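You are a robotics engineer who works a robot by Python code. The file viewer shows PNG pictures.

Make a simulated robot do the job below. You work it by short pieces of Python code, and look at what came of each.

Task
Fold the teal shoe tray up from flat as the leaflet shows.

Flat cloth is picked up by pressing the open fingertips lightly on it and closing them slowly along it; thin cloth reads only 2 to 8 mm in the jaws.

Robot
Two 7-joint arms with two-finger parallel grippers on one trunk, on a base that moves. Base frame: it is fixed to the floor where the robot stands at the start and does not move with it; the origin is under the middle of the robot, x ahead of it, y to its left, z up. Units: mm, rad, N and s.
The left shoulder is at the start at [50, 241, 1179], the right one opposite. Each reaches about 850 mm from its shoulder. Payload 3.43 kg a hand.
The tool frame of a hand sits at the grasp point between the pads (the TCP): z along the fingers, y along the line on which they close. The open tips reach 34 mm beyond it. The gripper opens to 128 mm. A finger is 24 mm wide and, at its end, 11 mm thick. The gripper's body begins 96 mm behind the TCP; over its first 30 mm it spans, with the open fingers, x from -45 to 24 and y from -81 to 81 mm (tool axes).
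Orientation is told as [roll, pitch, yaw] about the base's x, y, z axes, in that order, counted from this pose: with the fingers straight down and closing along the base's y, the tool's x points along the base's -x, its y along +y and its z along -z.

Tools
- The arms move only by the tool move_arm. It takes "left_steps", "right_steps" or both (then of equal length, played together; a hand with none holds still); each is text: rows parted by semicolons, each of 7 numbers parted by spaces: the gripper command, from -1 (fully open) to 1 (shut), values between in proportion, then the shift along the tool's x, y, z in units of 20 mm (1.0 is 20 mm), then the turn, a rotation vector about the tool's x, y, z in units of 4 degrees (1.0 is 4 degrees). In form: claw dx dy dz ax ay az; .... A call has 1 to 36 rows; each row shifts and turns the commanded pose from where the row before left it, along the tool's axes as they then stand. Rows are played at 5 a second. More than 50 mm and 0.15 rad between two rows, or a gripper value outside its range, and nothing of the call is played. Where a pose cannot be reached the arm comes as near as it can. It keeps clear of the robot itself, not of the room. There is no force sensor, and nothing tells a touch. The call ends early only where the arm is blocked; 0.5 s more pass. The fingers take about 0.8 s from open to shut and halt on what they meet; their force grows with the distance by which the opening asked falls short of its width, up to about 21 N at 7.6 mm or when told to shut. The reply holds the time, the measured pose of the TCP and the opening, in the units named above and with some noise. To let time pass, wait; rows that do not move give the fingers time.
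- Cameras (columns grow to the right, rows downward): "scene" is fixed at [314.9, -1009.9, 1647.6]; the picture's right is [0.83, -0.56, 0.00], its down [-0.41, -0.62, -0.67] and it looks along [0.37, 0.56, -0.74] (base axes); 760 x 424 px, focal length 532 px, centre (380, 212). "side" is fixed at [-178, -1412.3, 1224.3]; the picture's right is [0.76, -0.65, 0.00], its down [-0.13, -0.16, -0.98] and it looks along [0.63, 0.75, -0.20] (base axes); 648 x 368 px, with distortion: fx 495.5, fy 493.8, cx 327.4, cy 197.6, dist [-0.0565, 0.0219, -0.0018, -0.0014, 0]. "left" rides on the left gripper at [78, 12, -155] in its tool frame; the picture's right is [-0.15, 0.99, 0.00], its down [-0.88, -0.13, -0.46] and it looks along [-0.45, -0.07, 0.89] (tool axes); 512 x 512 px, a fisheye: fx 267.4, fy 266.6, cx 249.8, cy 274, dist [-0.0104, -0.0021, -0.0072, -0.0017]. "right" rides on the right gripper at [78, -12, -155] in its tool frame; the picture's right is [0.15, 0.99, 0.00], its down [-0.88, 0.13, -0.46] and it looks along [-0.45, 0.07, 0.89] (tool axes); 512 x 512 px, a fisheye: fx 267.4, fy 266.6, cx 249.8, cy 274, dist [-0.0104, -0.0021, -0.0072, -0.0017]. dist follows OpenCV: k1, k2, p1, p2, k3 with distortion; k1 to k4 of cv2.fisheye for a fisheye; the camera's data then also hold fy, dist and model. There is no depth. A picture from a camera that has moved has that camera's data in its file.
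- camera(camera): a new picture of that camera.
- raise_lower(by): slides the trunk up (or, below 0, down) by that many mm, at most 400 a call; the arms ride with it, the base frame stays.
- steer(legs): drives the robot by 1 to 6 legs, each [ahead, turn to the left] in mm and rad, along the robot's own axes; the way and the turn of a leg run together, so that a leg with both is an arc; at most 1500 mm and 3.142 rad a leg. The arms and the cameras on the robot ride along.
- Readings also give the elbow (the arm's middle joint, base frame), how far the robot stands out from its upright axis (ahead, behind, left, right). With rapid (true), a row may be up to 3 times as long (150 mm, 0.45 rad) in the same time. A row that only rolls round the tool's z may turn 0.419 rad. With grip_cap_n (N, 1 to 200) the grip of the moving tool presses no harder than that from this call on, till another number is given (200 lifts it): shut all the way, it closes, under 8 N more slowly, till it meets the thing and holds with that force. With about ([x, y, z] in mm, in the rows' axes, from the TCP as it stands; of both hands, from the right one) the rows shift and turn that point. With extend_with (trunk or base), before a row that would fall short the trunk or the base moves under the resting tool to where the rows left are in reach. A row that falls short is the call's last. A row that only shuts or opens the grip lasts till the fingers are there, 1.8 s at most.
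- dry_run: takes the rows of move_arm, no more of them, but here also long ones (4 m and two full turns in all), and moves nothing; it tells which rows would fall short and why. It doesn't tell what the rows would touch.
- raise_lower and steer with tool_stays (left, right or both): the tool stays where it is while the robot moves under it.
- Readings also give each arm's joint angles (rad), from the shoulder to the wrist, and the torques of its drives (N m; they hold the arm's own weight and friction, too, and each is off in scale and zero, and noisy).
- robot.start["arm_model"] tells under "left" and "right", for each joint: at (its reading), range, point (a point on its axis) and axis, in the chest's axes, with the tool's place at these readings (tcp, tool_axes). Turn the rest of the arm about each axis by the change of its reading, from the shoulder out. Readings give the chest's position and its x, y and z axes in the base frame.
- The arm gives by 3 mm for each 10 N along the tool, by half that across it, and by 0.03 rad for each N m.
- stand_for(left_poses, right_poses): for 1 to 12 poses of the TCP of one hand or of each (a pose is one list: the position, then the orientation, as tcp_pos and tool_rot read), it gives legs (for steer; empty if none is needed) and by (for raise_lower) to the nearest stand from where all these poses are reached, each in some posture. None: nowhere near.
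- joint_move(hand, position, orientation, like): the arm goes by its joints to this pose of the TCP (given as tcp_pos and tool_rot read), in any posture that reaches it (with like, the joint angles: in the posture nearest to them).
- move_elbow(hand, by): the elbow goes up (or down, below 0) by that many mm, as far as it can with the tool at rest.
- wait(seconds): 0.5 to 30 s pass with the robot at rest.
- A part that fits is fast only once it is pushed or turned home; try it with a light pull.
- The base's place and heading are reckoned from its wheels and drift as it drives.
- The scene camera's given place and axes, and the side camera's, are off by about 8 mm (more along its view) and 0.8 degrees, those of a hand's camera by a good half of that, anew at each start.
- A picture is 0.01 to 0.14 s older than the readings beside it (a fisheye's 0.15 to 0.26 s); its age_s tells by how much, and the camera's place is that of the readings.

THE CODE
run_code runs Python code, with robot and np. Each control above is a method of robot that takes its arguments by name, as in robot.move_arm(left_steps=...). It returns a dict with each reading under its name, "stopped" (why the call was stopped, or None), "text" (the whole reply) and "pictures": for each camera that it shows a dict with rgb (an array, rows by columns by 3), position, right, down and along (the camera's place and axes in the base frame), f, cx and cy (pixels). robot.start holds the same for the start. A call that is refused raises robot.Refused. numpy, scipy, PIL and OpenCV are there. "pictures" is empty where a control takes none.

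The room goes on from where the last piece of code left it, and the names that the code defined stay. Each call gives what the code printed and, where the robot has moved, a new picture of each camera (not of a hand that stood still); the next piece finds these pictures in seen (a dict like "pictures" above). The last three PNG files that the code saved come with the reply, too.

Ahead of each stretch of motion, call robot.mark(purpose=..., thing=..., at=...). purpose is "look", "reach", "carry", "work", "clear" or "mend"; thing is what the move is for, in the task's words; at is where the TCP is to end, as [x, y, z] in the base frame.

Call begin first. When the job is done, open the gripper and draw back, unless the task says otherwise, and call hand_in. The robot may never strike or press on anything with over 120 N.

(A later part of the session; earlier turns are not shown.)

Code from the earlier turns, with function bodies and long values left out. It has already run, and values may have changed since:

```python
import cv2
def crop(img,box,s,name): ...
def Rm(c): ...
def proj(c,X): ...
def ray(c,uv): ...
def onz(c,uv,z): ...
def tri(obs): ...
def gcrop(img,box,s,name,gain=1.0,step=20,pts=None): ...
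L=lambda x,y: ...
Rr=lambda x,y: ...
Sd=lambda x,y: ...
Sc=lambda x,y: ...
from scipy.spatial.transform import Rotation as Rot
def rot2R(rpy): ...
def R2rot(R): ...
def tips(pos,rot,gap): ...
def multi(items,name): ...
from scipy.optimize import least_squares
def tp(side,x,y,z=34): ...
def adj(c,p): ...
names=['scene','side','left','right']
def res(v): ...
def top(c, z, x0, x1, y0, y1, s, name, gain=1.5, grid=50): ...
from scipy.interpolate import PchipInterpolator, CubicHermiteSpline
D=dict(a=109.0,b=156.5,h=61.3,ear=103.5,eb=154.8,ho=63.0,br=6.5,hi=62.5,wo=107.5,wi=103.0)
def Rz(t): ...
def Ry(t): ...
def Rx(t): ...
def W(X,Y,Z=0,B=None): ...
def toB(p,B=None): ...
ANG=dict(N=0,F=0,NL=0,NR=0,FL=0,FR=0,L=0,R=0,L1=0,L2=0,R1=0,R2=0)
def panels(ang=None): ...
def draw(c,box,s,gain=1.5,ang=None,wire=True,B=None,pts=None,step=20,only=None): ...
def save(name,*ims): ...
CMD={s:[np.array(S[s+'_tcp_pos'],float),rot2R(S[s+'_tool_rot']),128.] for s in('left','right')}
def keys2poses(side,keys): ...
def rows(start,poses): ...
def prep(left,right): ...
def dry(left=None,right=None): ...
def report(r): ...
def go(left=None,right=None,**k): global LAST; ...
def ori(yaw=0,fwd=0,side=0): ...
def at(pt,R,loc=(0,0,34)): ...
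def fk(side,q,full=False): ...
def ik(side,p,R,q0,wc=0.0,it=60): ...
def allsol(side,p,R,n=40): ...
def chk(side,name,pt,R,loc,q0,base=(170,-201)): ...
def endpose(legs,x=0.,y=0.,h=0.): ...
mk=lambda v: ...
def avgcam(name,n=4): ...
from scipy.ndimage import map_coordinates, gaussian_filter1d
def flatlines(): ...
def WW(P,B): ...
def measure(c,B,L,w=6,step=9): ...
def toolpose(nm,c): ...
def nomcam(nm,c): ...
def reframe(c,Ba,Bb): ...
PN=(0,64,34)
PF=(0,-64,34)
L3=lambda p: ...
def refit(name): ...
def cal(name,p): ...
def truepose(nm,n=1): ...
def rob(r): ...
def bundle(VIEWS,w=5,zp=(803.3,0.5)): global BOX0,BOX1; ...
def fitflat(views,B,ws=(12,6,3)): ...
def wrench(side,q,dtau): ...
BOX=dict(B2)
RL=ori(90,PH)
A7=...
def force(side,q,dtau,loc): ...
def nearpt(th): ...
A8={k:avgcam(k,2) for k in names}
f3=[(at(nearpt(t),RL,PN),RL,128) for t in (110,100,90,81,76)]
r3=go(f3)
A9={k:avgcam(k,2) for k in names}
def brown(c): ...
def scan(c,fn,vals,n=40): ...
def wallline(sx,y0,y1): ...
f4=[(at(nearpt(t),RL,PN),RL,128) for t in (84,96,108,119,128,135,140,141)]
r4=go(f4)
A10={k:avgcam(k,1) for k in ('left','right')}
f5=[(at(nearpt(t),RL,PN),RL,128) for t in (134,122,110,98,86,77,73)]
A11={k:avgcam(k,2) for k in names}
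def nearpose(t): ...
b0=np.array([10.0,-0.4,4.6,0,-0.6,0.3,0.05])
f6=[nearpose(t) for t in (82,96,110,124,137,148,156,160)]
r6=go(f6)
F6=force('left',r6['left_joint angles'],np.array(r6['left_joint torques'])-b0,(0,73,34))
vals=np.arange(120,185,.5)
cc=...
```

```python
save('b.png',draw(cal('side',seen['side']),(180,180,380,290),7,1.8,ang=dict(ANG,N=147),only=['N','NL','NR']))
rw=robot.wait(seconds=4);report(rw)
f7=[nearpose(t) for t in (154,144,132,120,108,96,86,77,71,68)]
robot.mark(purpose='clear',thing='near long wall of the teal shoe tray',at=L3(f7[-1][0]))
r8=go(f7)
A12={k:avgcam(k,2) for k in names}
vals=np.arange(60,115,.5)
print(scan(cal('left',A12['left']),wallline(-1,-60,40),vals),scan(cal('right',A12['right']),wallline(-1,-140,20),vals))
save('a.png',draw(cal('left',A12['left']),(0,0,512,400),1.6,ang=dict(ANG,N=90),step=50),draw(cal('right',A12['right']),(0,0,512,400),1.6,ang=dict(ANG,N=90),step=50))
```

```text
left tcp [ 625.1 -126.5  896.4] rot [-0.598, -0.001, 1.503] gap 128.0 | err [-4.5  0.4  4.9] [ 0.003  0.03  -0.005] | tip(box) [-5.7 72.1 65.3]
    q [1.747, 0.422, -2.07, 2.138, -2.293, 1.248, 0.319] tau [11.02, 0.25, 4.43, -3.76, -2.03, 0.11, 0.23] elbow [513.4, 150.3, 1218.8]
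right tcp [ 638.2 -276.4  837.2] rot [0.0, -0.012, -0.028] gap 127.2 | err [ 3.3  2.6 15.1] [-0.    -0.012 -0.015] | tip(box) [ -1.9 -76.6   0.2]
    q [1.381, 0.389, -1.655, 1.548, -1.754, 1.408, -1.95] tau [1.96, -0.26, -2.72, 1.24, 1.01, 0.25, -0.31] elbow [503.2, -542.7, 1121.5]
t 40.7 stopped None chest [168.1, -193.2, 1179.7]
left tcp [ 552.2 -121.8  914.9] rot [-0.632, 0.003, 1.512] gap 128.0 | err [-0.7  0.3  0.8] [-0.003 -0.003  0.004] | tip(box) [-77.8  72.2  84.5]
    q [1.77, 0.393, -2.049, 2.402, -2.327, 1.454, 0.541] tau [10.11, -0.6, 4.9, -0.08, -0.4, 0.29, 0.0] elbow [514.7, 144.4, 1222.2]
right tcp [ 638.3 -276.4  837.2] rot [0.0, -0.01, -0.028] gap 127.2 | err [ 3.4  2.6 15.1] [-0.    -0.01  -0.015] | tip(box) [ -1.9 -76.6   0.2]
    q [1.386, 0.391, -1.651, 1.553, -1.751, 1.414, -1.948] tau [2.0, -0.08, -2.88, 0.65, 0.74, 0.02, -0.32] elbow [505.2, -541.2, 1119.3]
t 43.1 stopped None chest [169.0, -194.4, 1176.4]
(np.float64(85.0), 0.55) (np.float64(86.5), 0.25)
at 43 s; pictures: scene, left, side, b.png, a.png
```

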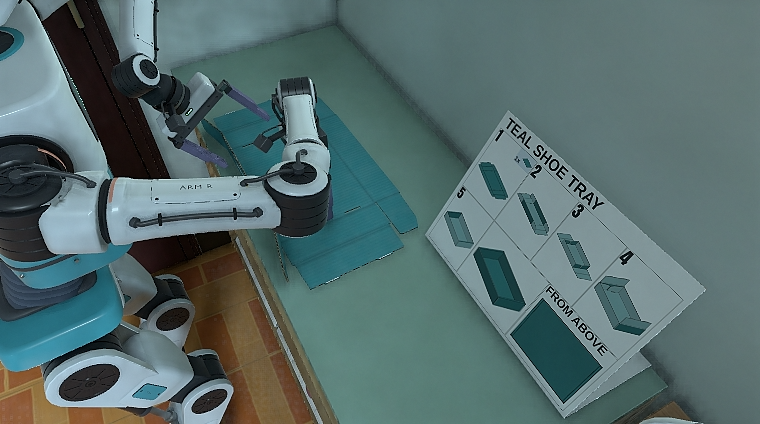

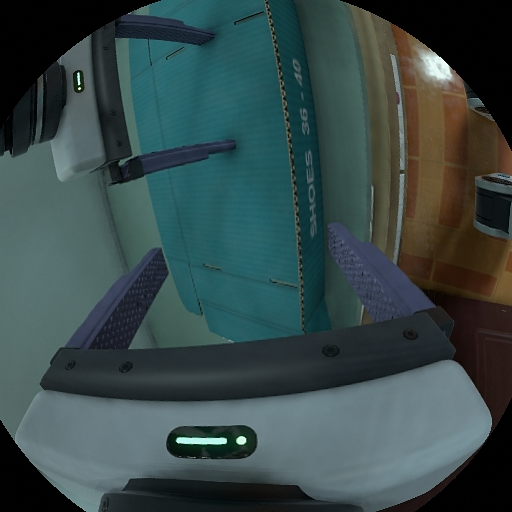

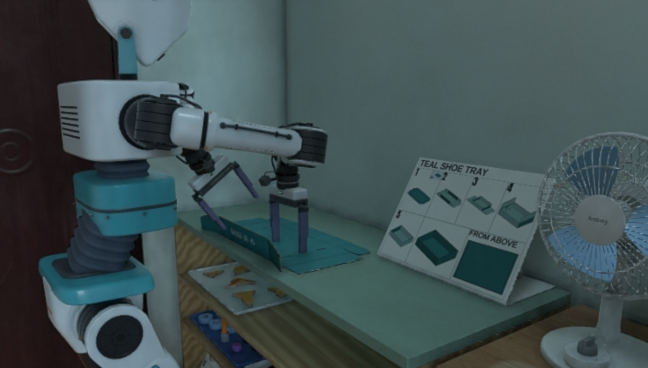

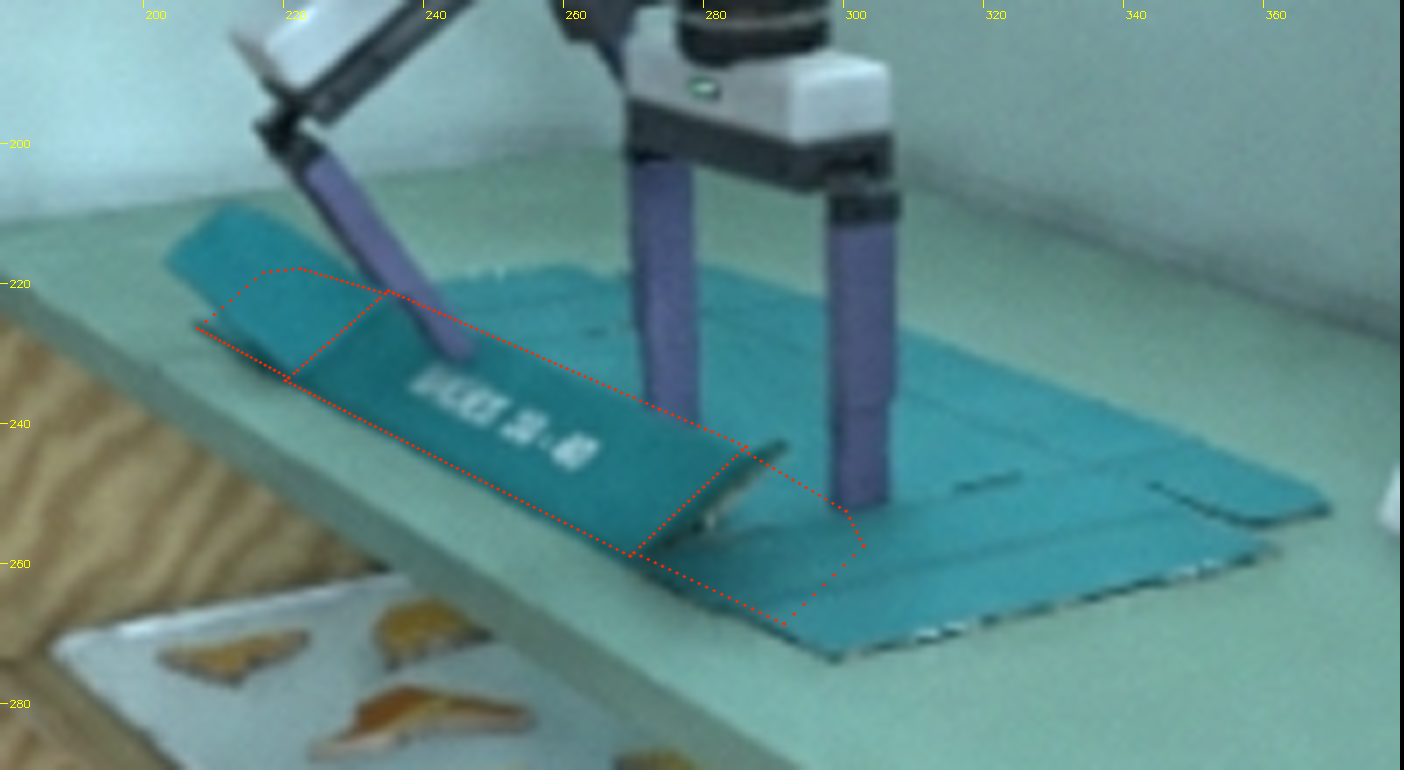

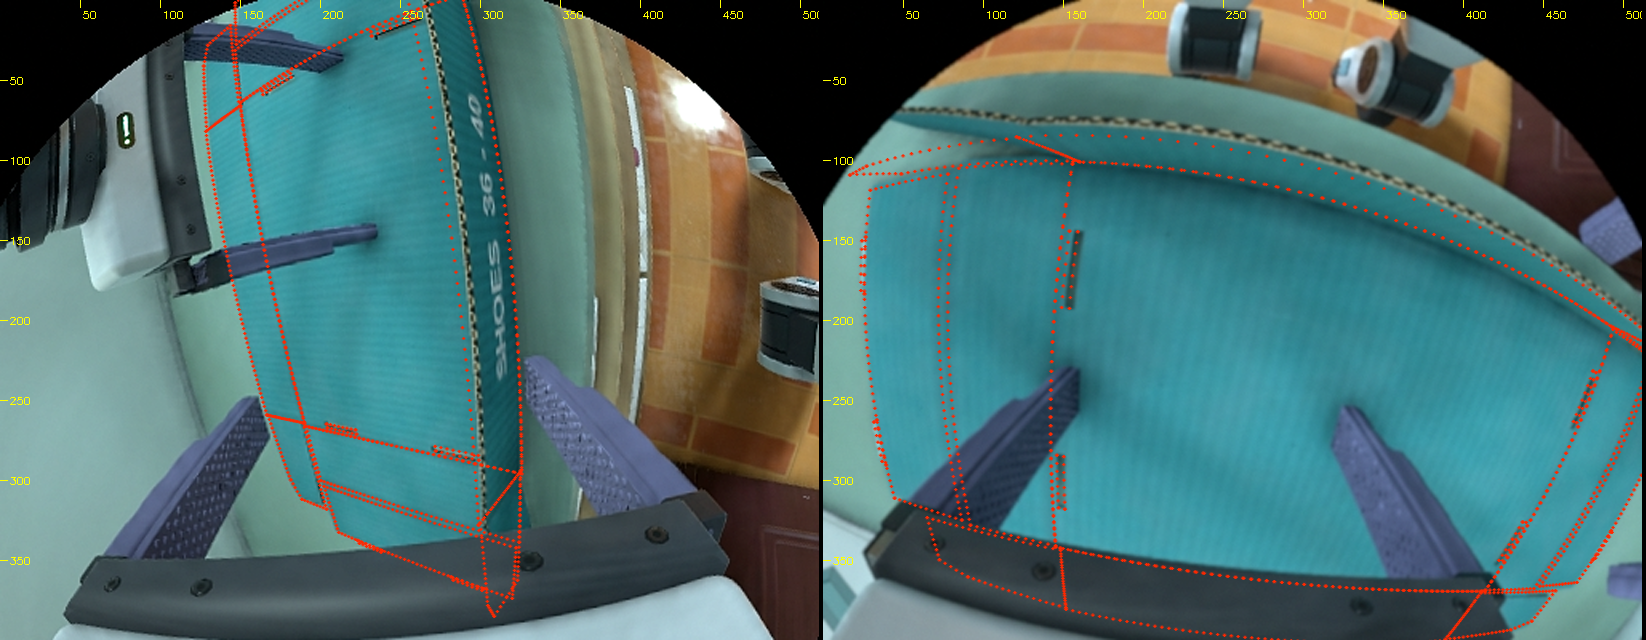

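```python
ANG.update(N=85.5,NL=-14,NR=-14)
RHo=ori(0,0,15);HC=(0,-10,34);RF=ori(90,-3.5);YF=48
pr=keys2poses('right',[(3,CMD['right'][0]+[2,2,27],CMD['right'][1],120),(10,at((-35,-38,14),RHo,HC),RHo,0),(14,at((-35,-38,-8),RHo,HC),RHo,0),(16,at((-35,-38,-17),RHo,HC),RHo,0)])
pl=keys2poses('left',[(3,at((-130,90,80),ori(90,29),PN),ori(90,29),128),(9,at((10,112,78),ori(90,8)),ori(90,8),128),(13,at((158,80,45),ori(90,-1),PF),ori(90,-1),128),(16,at((181,YF,18),RF,PF),RF,128)])
def farpt(th,dl):
    t=np.radians(th);return np.array([D['a'],YF,-1.5])+(D['h']-dl)*np.array([np.cos(t),0,np.sin(t)])
test=[(at(farpt(t,12),RF,PF),RF,128) for t in range(0,71,10)]
d=dry(pl+test,pr)
if 'every row' in d['text']:
    robot.mark(purpose='reach',thing='far long wall of the teal shoe tray',at=L3(pl[-1][0]))
    rA=go(pl,pr)
    A13={k:avgcam(k,3) for k in names}
```

```text
every row is in reach
left tcp [ 767.  -159.3  859.7] rot [0.055, 0.001, 1.509] gap 128.0 | err [-0.3  0.4  0.9] [-0.001 -0.006  0.001] | tip(box) [117.   48.3  22.8]
    q [1.494, -0.098, -1.859, 0.499, -1.328, 1.422, -1.035] tau [16.39, -0.58, 2.61, -1.27, 0.08, 0.0, 0.09] elbow [526.7, -8.7, 1149.5]
right tcp [ 607.8 -234.8  837. ] rot [0.268, -0.002, -0.061] gap 0.0 | err [-0.3  0.1 15.6] [ 0.006 -0.002  0.002] | tip(box) [-35.2 -28.    1.2]
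    q [1.285, 0.49, -1.576, 1.712, -1.763, 1.211, -1.878] tau [3.88, 0.19, -2.01, -1.57, -0.97, -0.12, -0.07] elbow [484.3, -569.8, 1097.3]
t 47.5 stopped None chest [168.5, -195.9, 1177.8]
at 48 s; pictures: scene, right, left, side
```

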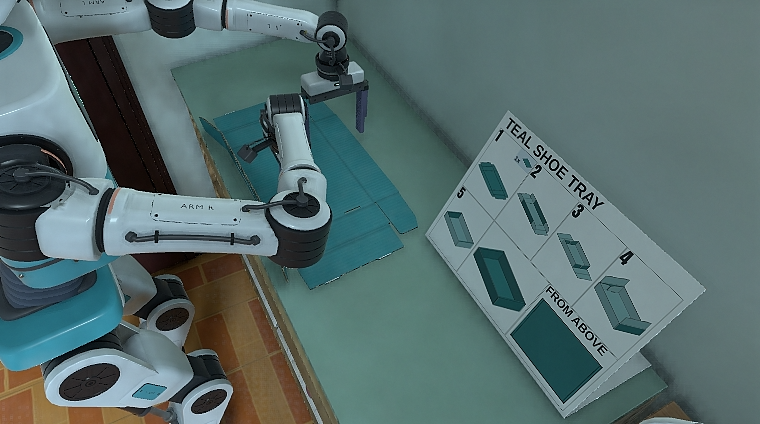

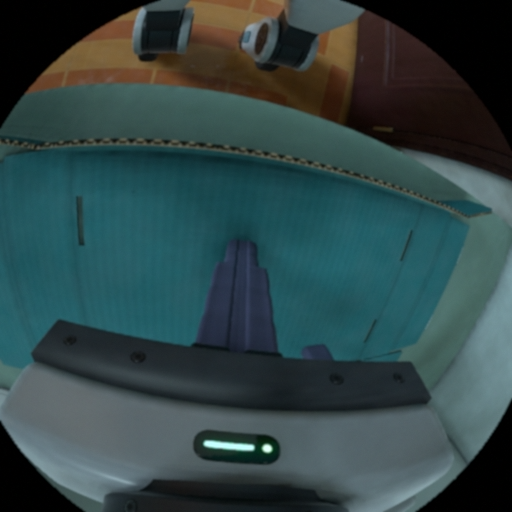

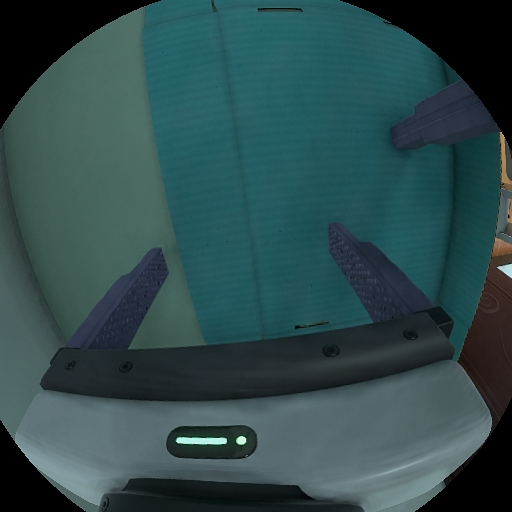

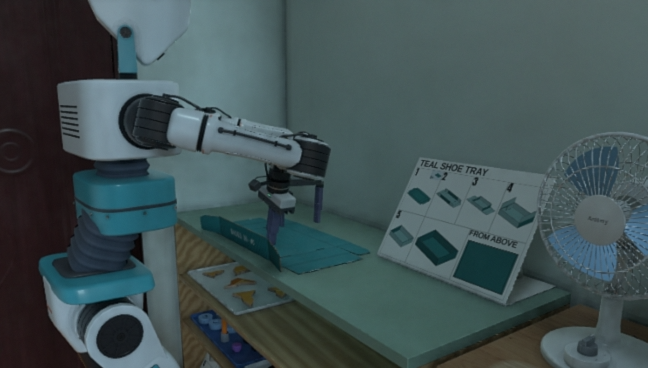

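```python
def fitbox(views,B,L,ws=(6,3)):
    B=dict(B)
    for w in ws:
        P0=np.array([l[1] for l in L],float);P1=np.array([l[2] for l in L],float)
        M=[measure(c,B,L,w) for c in views]
        def f(v):
            Bn=dict(B,x=v[0],y=v[1],psi=v[2]);r=[]
            for c,m in zip(views,M):
                if not m: continue
                li=np.array([x[0] for x in m]);t=np.array([x[1] for x in m])[:,None]
                r+=list(((proj(c,WW(P0[li]*(1-t)+P1[li]*t,Bn))-np.array([x[2] for x in m]))*np.array([x[3] for x in m])).sum(1))
            return np.array(r)
        s=least_squares(f,[B['x'],B['y'],B['psi']],x_scale=[1,1,.005],loss='cauchy',f_scale=.7)
        B.update(x=float(s.x[0]),y=float(s.x[1]),psi=float(s.x[2]))
    print([len(m) for m in M],{k:round(x,4) for k,x in B.items()},np.median(np.abs(s.fun)).round(2))
    return B
LF=[l for l in flatlines() if l[1][0]>-105]
for k in('left','right','scene'): fitbox([cal(k,A13[k])],BOX,LF)
B3=fitbox([cal(k,A13[k]) for k in('left','right')],BOX,LF)
save('a.png',draw(cal('left',A13['left']),(100,0,420,360),3.5,B=B3))
save('b.png',draw(cal('right',A13['right']),(190,210,300,300),10,wire=False))
```

```text
[70] {'x': 647.4214, 'y': -198.5627, 'psi': -0.0777, 'z': 803.0} 0.11
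[28] {'x': 644.2889, 'y': -201.0375, 'psi': -0.0805, 'z': 803.0} 0.14
[103] {'x': 646.6936, 'y': -203.6969, 'psi': -0.079, 'z': 803.0} 0.06
[75, 33] {'x': 647.267, 'y': -200.868, 'psi': -0.0779, 'z': 803.0} 0.24
at 48 s; pictures: a.png, b.png
```

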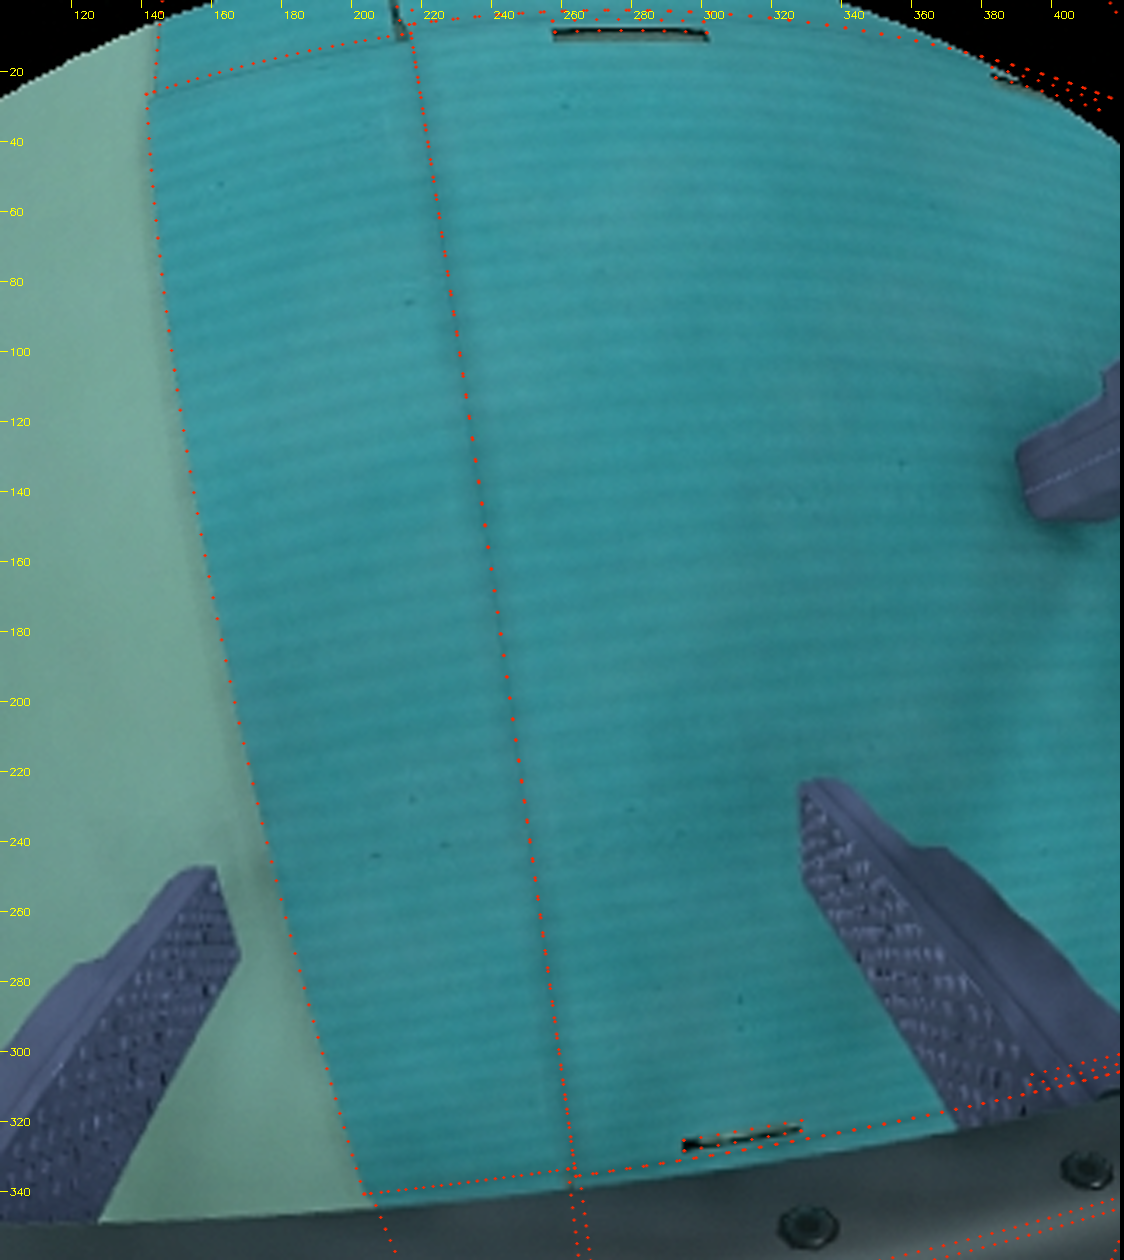

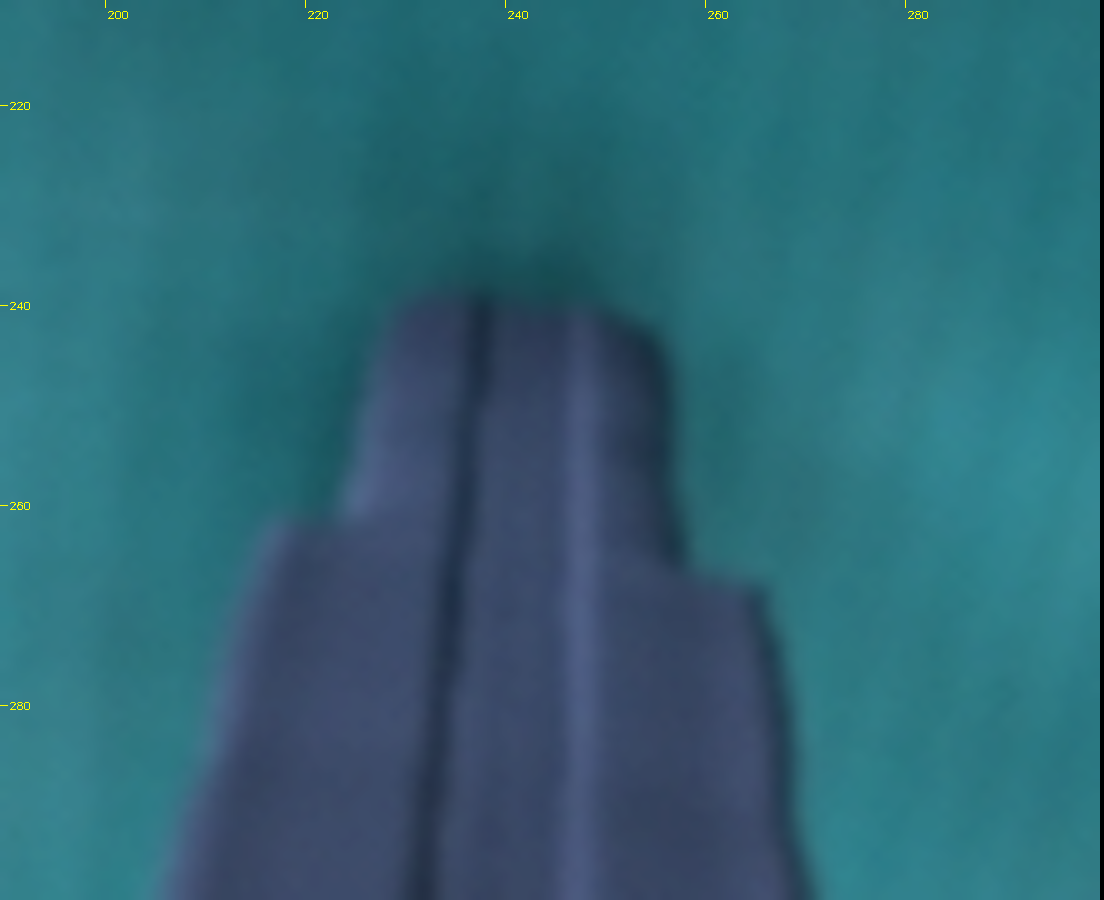

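```python
BOX=dict(B3,x=647.4,y=-199.7)
RF=ori(90,-3.3)
pl=keys2poses('left',[(4,at((177,YF,-3),RF,PF),RF,128),(6,at((175,YF,-6),RF,PF),RF,128),(11,at((162,YF,-6),RF,PF),RF,128)])
p,R,g=CMD['right'];pr=keys2poses('right',[(6,p,R,g),(11,p+Rz(BOX['psi'])@[4.5,0,-1],R,g)])
robot.mark(purpose='work',thing='far long wall of the teal shoe tray',at=L3(pl[-1][0]))
rB=go(pl,pr)
def pt(r,side,loc): return toB(np.array(r[side+'_tcp_pos'])+rot2R(r[side+'_tool_rot'])@np.array(loc,float)).round(1)
print('far pad',pt(rB,'left',PF),'near',pt(rB,'left',PN))
print(force('left',rB['left_joint angles'],np.array(rB['left_joint torques'])-rA['left_joint torques'],PF))
print(force('right',rB['right_joint angles'],np.array(rB['right_joint torques'])-rA['right_joint torques'],HC))
c=cal('left',avgcam('left',2));fitbox([c],BOX,LF)
save('a.png',draw(c,(110,200,230,330),9))
```

```text
left tcp [ 757.7 -159.5  837.2] rot [0.025, -0.001, 1.492] gap 128.1 | err [6.8 0.1 2.6] [-0.002 -0.033 -0.001] | tip(box) [106.   48.7   0.2]
    q [1.484, -0.021, -1.88, 0.679, -1.368, 1.332, -0.946] tau [11.05, -2.32, 2.64, 2.54, 2.26, 3.61, 0.08] elbow [534.0, 11.5, 1144.7]
right tcp [ 608.2 -234.3  836.9] rot [0.267, 0.01, -0.06] gap 0.0 | err [-4.4  1.  16.5] [0.006 0.01  0.003] | tip(box) [-36.9 -28.6   1.1]
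    q [1.286, 0.482, -1.574, 1.696, -1.742, 1.218, -1.894] tau [5.61, 1.08, -1.25, -4.81, -3.19, -1.17, -0.15] elbow [487.0, -569.3, 1098.3]
t 50.1 stopped None chest [168.7, -196.3, 1177.9]
far pad [170.   48.6  -1.4] near [42.  48.8  1.8]
(array([15.8, -1.9, -1.3]), array([  0.9, -15.9,   0.9]), array([-0.15,  0.25,  0.53,  0.21, -0.06,  0.02, -0.07]))
(array([-9.4, -1.9,  4.9]), array([ 9.4, -0.9, -5.2]), array([ 0.09, -0.39, -0.03, -0.1 , -0.02,  0.03,  0.01]))
[64] {'x': 649.0761, 'y': -198.6158, 'psi': -0.0755, 'z': 803.0} 0.24
at 50 s; pictures: scene, left, side, a.png
```

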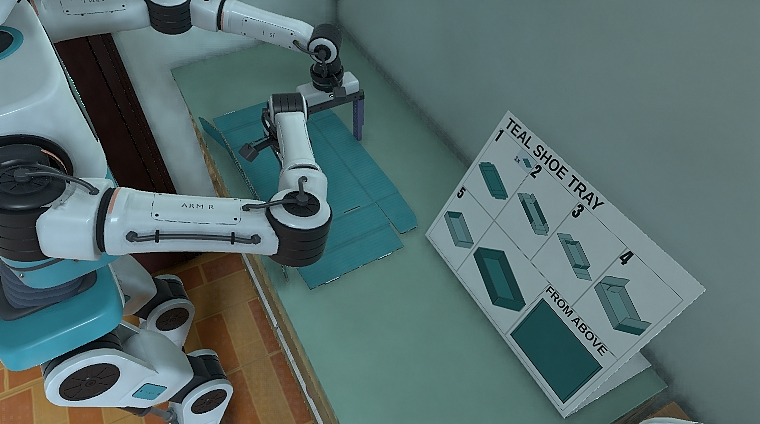

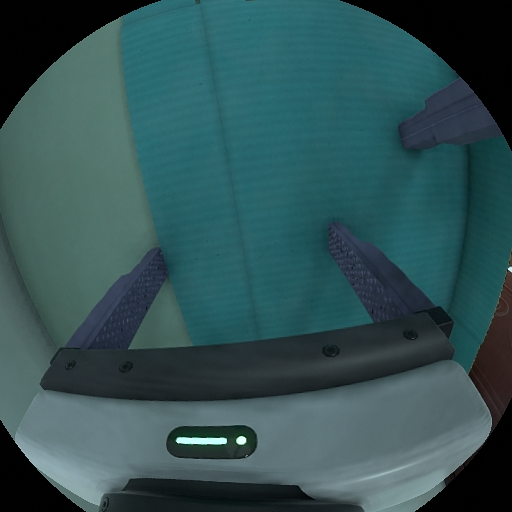

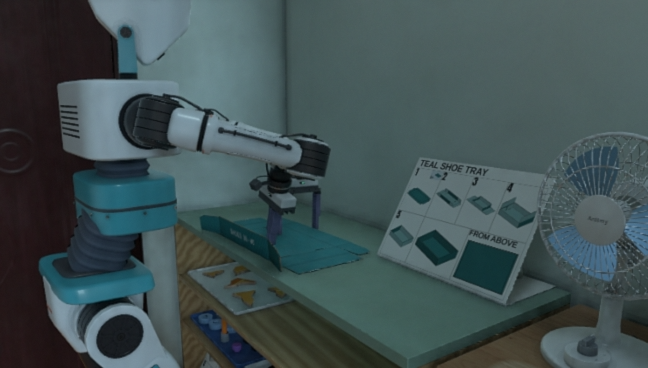

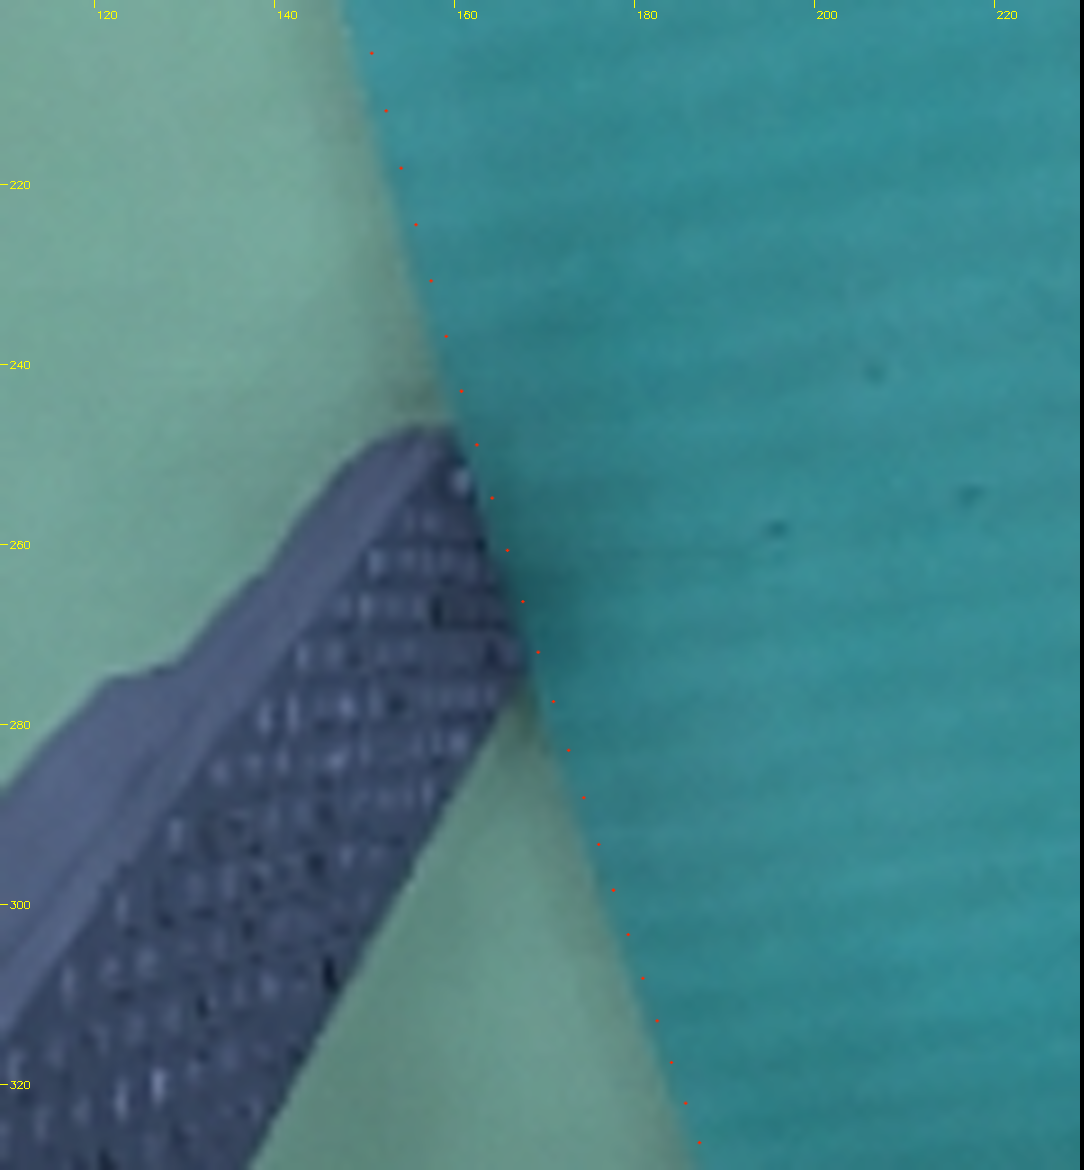

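```python
Cm=np.array([[.5,.26],[.26,.7]])
def farlift(th):
    t=np.radians(th);u=np.array([np.cos(t),np.sin(t)]);n=np.array([-np.sin(t),np.cos(t)])
    F=17.5*u-min(4.8,1+th*.2)*n;x=np.array([D['a'],-1.4])+61.4*u-Cm@F
    return (at((x[0],YF,x[1]),RF,PF),RF,128)
f1=[farlift(t) for t in (1,4,8,13,18,23,28,32,35)]
robot.mark(purpose='work',thing='far long wall of the teal shoe tray',at=L3(farlift(66)[0]))
rC=go(f1)
print('far pad',pt(rC,'left',PF))
print(force('left',rC['left_joint angles'],np.array(rC['left_joint torques'])-rA['left_joint torques'],PF))
c=cal('left',avgcam('left',1))
save('a.png',draw(c,(60,0,400,360),3,ang=dict(ANG,F=35)))
```

```text
left tcp [ 737.7 -158.8  868.4] rot [0.052, -0.003, 1.489] gap 128.0 | err [-0.  -0.2  2.7] [ 0.003 -0.006 -0.004] | tip(box) [85.1 47.9 31.4]
    q [1.552, 0.049, -1.864, 0.85, -1.351, 1.381, -0.859] tau [15.54, 0.24, 4.22, -1.04, 0.07, -0.03, 0.03] elbow [534.8, 34.1, 1169.1]
right tcp [ 609.8 -232.6  836. ] rot [0.273, 0.002, -0.057] gap 0.0 | err [-2.8  2.7 15.6] [0.011 0.001 0.006] | tip(box) [-35.2 -26.6   0.3]
    q [1.285, 0.482, -1.573, 1.691, -1.749, 1.211, -1.897] tau [4.58, 2.04, -1.99, -3.53, -2.16, -0.04, -0.02] elbow [485.6, -568.1, 1098.4]
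t 52.6 stopped None chest [168.0, -195.8, 1177.8]
far pad [149.   47.7  28.1]
(array([-0.1,  0.2,  0.5]), array([-0.2,  0.2, -0.4]), array([-0.63,  0.92,  1.64,  0.17, -0.04,  0.02, -0.05]))
at 53 s; pictures: scene, left, side, a.png
```

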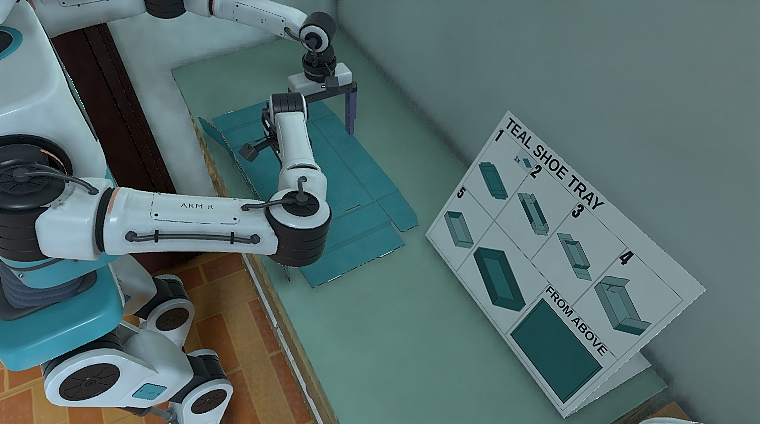

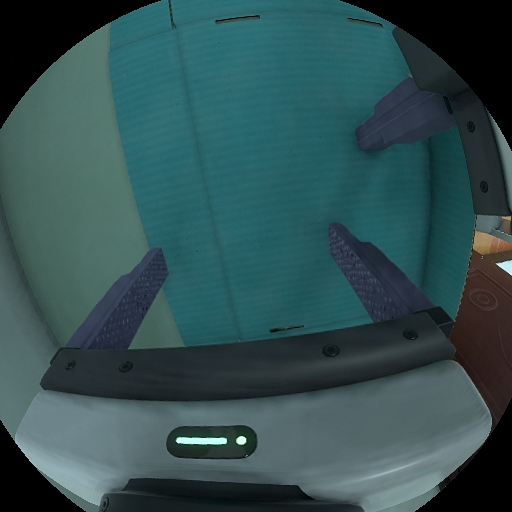

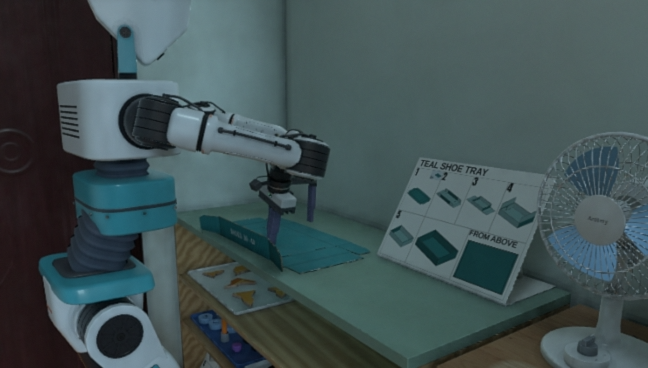

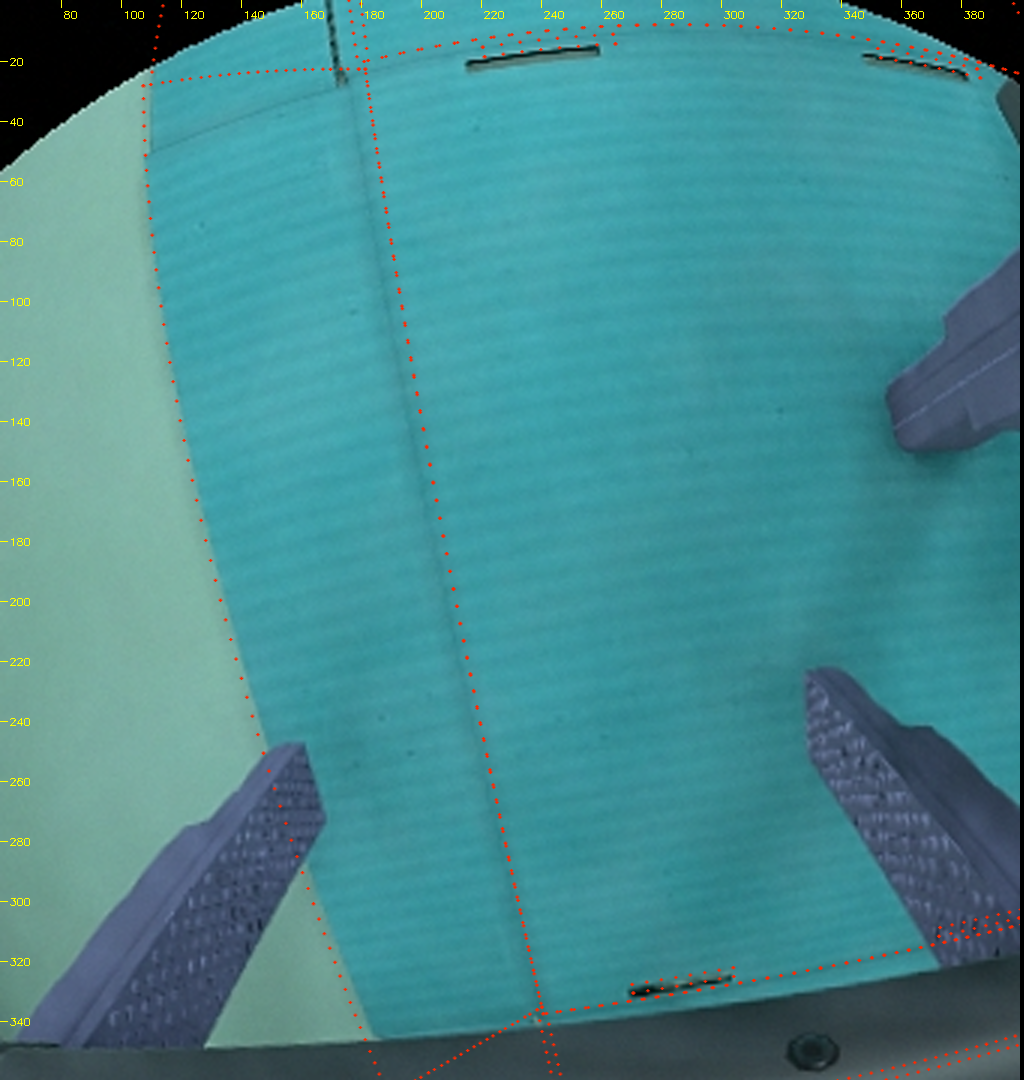

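```python
A14={k:avgcam(k,3) for k in names}
for k in('left','right','scene'): fitbox([cal(k,A14[k])],dict(BOX,x=BOX['x']+3,y=BOX['y']+2),LF,(9,5,3))
BOX=fitbox([cal(k,A14[k]) for k in('left','right')],dict(BOX,x=BOX['x']+3,y=BOX['y']+2),LF,(9,5,3))
vals=np.arange(60,115,.5)
print(scan(cal('right',A14['right']),wallline(-1,-140,20),vals))
save('a.png',draw(cal('right',A14['right']),(0,60,512,380),3))
save('b.png',draw(cal('side',A14['side']),(30,150,400,330),4,1.8,wire=False,pts=np.array([[170+x,-196+y,z] for x in(60,100,140) for y in(-110,) for z in(800,870,930,1010)])))
```

```text
[80] {'x': 650.3399, 'y': -197.1117, 'psi': -0.0645, 'z': 803.0} 0.12
[28] {'x': 581.9537, 'y': -194.0519, 'psi': -0.0642, 'z': 803.0} 0.27
[104] {'x': 647.8707, 'y': -201.1115, 'psi': -0.0668, 'z': 803.0} 0.02
[76, 32] {'x': 650.3113, 'y': -197.9769, 'psi': -0.0642, 'z': 803.0} 0.21
(np.float64(84.0), 0.35)
at 53 s; pictures: a.png, b.png
```

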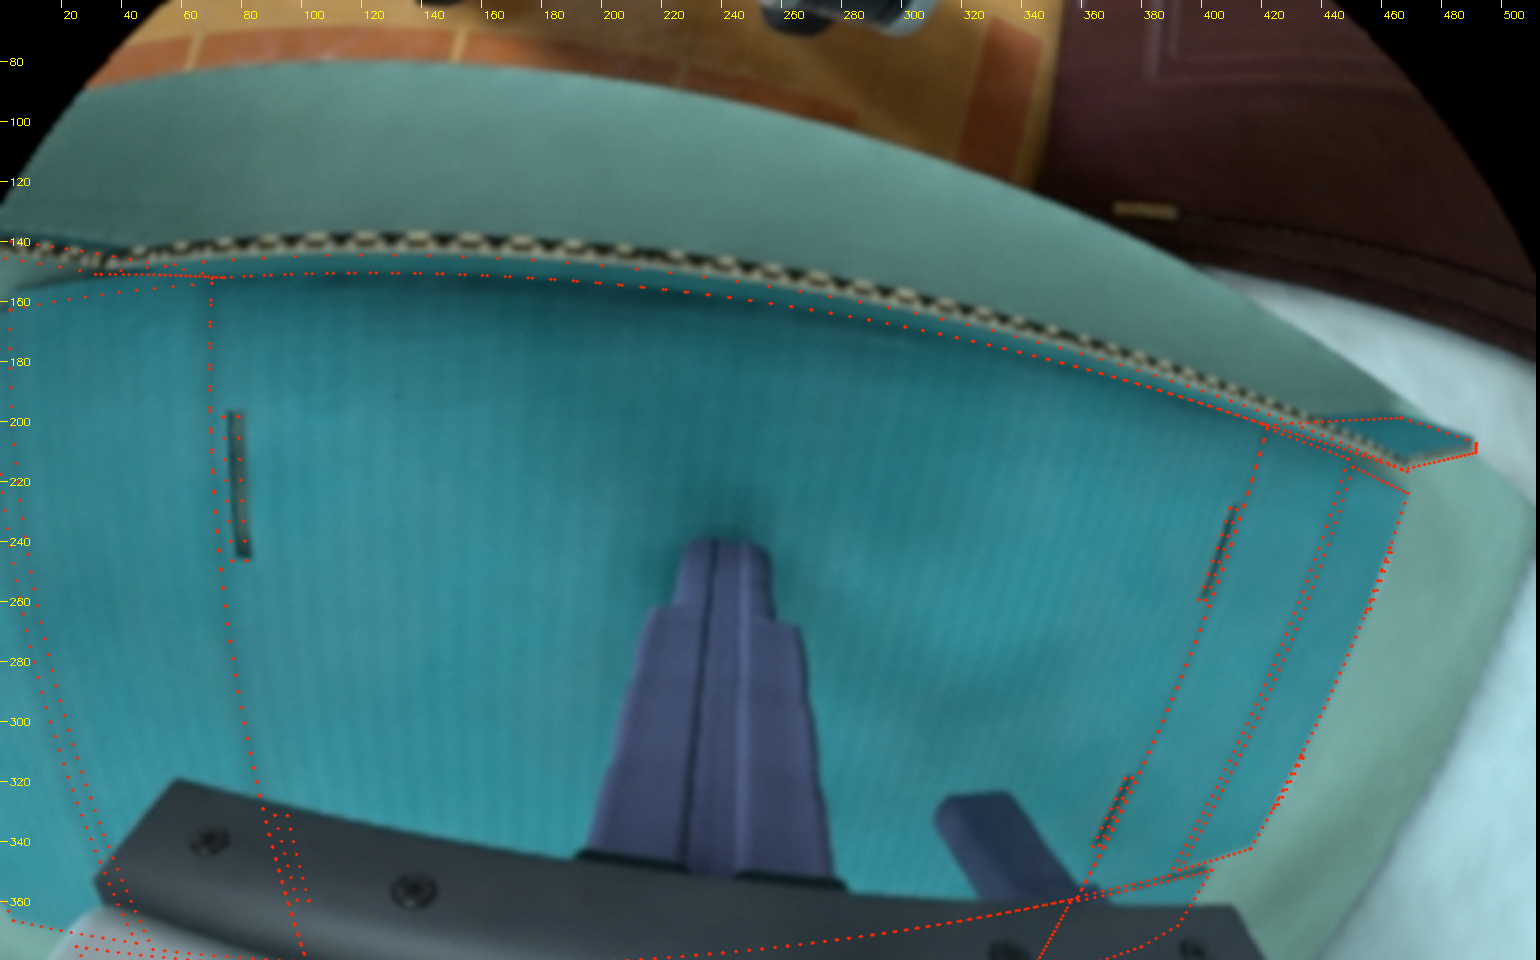

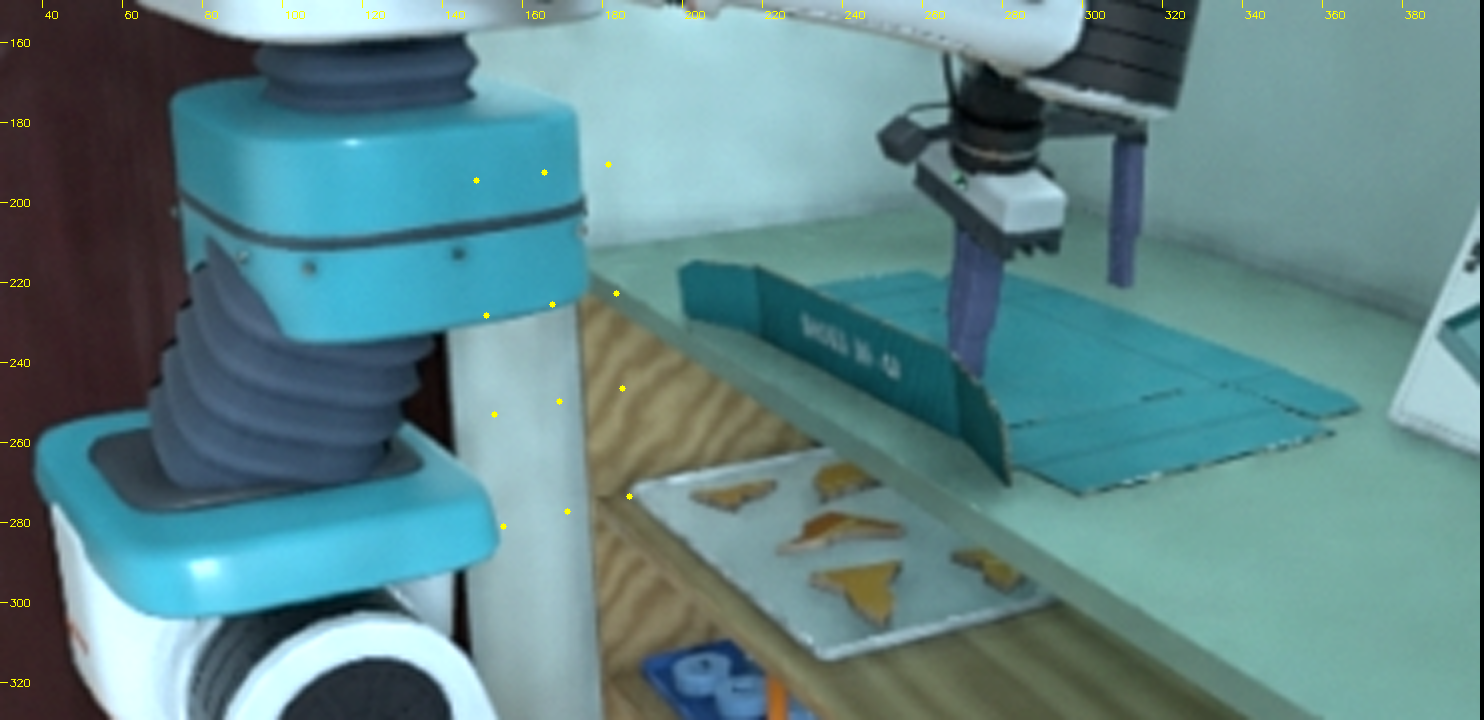

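```python
BOX['x']=649.2;BOX['y']=-198.3;ANG['N']=84.5
BF=dict(x=570.,y=-198.,z=803.,psi=-0.106)
def inbox(B,fn):
    global BOX
    old=BOX;BOX=B
    try: return fn()
    finally: BOX=old
RP=ori(-90,5);YP=-10
wx=lambda Z:-D['a']-(Z+1.5)*np.tan(np.radians(5.3))
pr=keys2poses('right',[(4,at((-38,-36,30),ori(-8,0,12)),ori(-8,0,12),5),(11,at((-85,-22,84),ori(-60,3,3)),ori(-60,3,3),36),(16,at((wx(76),YP,76),RP),RP,44),(21,at((wx(24),YP,24),RP),RP,36)])
Rw=inbox(BF,lambda:ori(90,24,-12));pw=inbox(BF,lambda:at((-170,215,95),Rw,PN))
pl=keys2poses('left',[(6,at((40,130,95),ori(90,4,-3)),ori(90,4,-3),128),(17,pw,Rw,128)])
pg=at((wx(24),YP,24),RP);rel_p=toB(pg);rel_R=Rz(-BOX['psi'])@RP
n=30;s=np.linspace(0,1,n+1)[1:];e=np.interp(s,np.linspace(0,1,201),np.cumsum(np.r_[0,np.minimum(1,np.minimum(np.linspace(0,1,200)+.02,1.02-np.linspace(0,1,200))/.18)]));e/=e[-1]
dpsi=BF['psi']-np.pi-BOX['psi'];turn=[]
for s_,e_ in zip(s,e):
    cx=PchipInterpolator([0,.25,.7,1],[BOX['x'],610,604,BF['x']])(s_);Bk=dict(x=float(cx),y=-198.,z=803+min(1.5,s_*30),psi=BOX['psi']+dpsi*e_)
    turn.append((W(*rel_p,B=Bk),Rz(Bk['psi'])@rel_R,0))
d=dry(pl,pr);d2=dry(None,[pr[7],pr[14],pr[-1]]+turn) if False else None
kw={'right_steps':rows(CMD['right'],pr)+'; '+'; '.join(' '.join('%.4f'%x for x in np.r_[1,(a[1].T@(b[0]-a[0]))/20,Rot.from_matrix(a[1].T@b[1]).as_rotvec()/np.radians(4)]) for a,b in zip([pr[-1]]+turn[1::2][:-1],turn[1::2]))}
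kw['left_steps']=rows(CMD['left'],pl+[pl[-1]]*(36-len(pl)))
print(robot.dry_run(**kw)['text'])
```

```text
Traceback (most recent call last):
  File "code37", line 20, in <module>
    d=dry(pl,pr);d2=dry(None,[pr[7],pr[14],pr[-1]]+turn) if False else None
  File "code8", line 81, in dry
    kw,_=prep(left,right);r=robot.dry_run(**kw);print(r['text']);return r
         ~~~~^^^^^^^^^^^^
  File "code8", line 78, in prep
    if ps: ps=list(ps)+[ps[-1]]*(n-len(ps));PP[s]=ps;kw[s+'_steps']=rows(CMD[s],ps)
                                                                    ~~~~^^^^^^^^^^^
  File "code8", line 72, in rows
    assert np.linalg.norm(d)<49.9 and np.linalg.norm(w)<0.1499,(len(out),np.linalg.norm(d),np.linalg.norm(w))
           ^^^^^^^^^^^^^^^^^^^^^^^^^^^^^^^^^^^^^^^^^^^^^^^^^^^
AssertionError: (7, np.float64(12.978832598836002), np.float64(0.15416156302227976))
at 53 s; pictures: none, as the robot has not moved
```

```python
pr=keys2poses('right',[(4,at((-38,-36,30),ori(-14,0,12)),ori(-14,0,12),5),(11,at((-85,-22,84),ori(-62,3,3)),ori(-62,3,3),36),(16,at((wx(76),YP,76),RP),RP,44),(21,at((wx(24),YP,24),RP),RP,36)])
def longrows(start,poses):
    p,R=start[0],start[1];out=[]
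    for q,Q,g in poses:
        out.append(' '.join('%.4f'%x for x in np.r_[np.clip(1-g/64,-1,1),R.T@(q-p)/20,Rot.from_matrix(R.T@Q).as_rotvec()/np.radians(4)]));p,R=q,Q
    return '; '.join(out)
def dryl(left=None,right=None):
    n=max(len(left or []),len(right or []));idx=np.unique(np.round(np.linspace(0,n-1,min(n,36))).astype(int));kw={}
    for s,ps in(('left',left),('right',right)):
        if ps: ps=list(ps)+[ps[-1]]*(n-len(ps));kw[s+'_steps']=longrows(CMD[s],[ps[i] for i in idx])
    t=robot.dry_run(**kw)['text'];print(t, '' if 'every row' in t else idx);return 'every row' in t
prep(pl,pr);rows(pr[-1],turn)
ok=dryl(pl,pr+turn)
```

```text
left hand would fall short: row 10, 11, 12, 13, 14, 15, 16, 17, 18, 19, 20, 21, 22, 23, 24, 25, 26, 27, 28, 29, 30, 31, 32, 33, 34, 35, 36 (row 10: joint 4 at its end (1 is at the shoulder); short by 10.0 mm and 0.017 rad; the last pose is in reach with the trunk moved by -200.0 mm; with extend_with the robot looks for a place from which the rows are in reach)
right hand would fall short: row 28, 29, 30 (row 28: the arm would meet the robot's body; short by 14.0 mm and 0.122 rad; the last pose is in reach with the trunk moved by -200.0 mm; with extend_with the robot looks for a place from which the rows are in reach) [ 0  1  3  4  6  7  9 10 11 13 14 16 17 19 20 21 23 24 26 27 29 30 31 33
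 34 36 37 39 40 41 43 44 46 47 49 50]
at 53 s; pictures: scene, side
```

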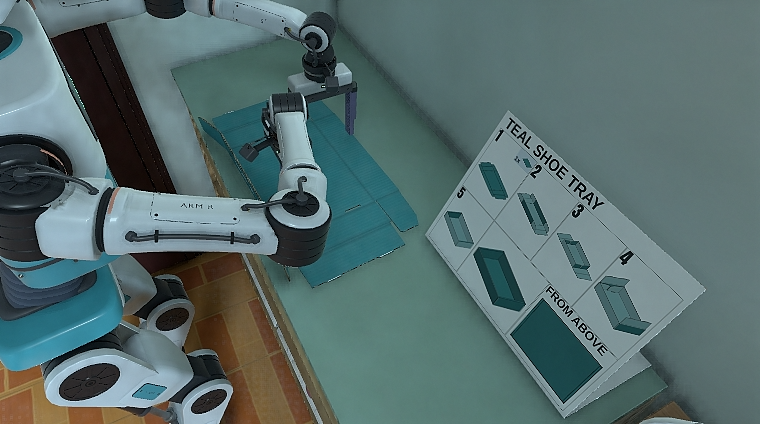

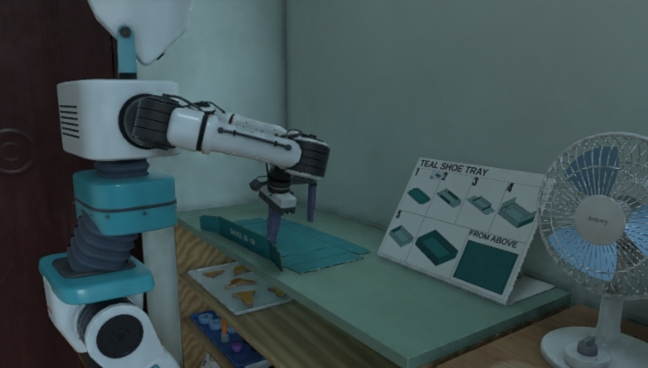

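```python
Rw=ori(90,12);pw=np.array([500,75,900])-Rw@np.array(PN)
pl=keys2poses('left',[(6,at((60,140,90),ori(90,3)),ori(90,3),128),(14,pw,Rw,128)])
turn=[]
for s_,e_ in zip(s,e):
    cx=PchipInterpolator([0,.28,.6,1],[BOX['x'],600,576,BF['x']])(s_);Bk=dict(x=float(cx),y=-198.-8*np.sin(np.pi*s_)**2,z=803+min(1.5,s_*30),psi=BOX['psi']+dpsi*e_)
    turn.append((W(*rel_p,B=Bk),Rz(Bk['psi'])@rel_R,0))
    P_=np.concatenate([WW(x,Bk) for x in panels().values()])
    print(round(np.hypot(P_[:,0]-780,P_[:,1]+494).min()),round(P_[:,0].min()),end=' | ')
prep(pl,pr);rows(pr[-1],turn)
ok=dryl(pl,pr+turn)
```

```text
26 482 | 33 464 | 51 441 | 74 415 | 108 387 | 125 361 | 149 340 | 177 323 | 208 307 | 224 294 | 195 286 | 168 283 | 145 284 | 128 289 | 107 284 | 79 275 | 59 271 | 54 272 | 49 275 | 55 278 | 62 286 | 78 298 | 64 315 | 59 335 | 56 356 | 71 379 | 77 394 | 88 393 | 98 386 | 103 382 | every row is in reach
at 53 s; pictures: scene, side
```

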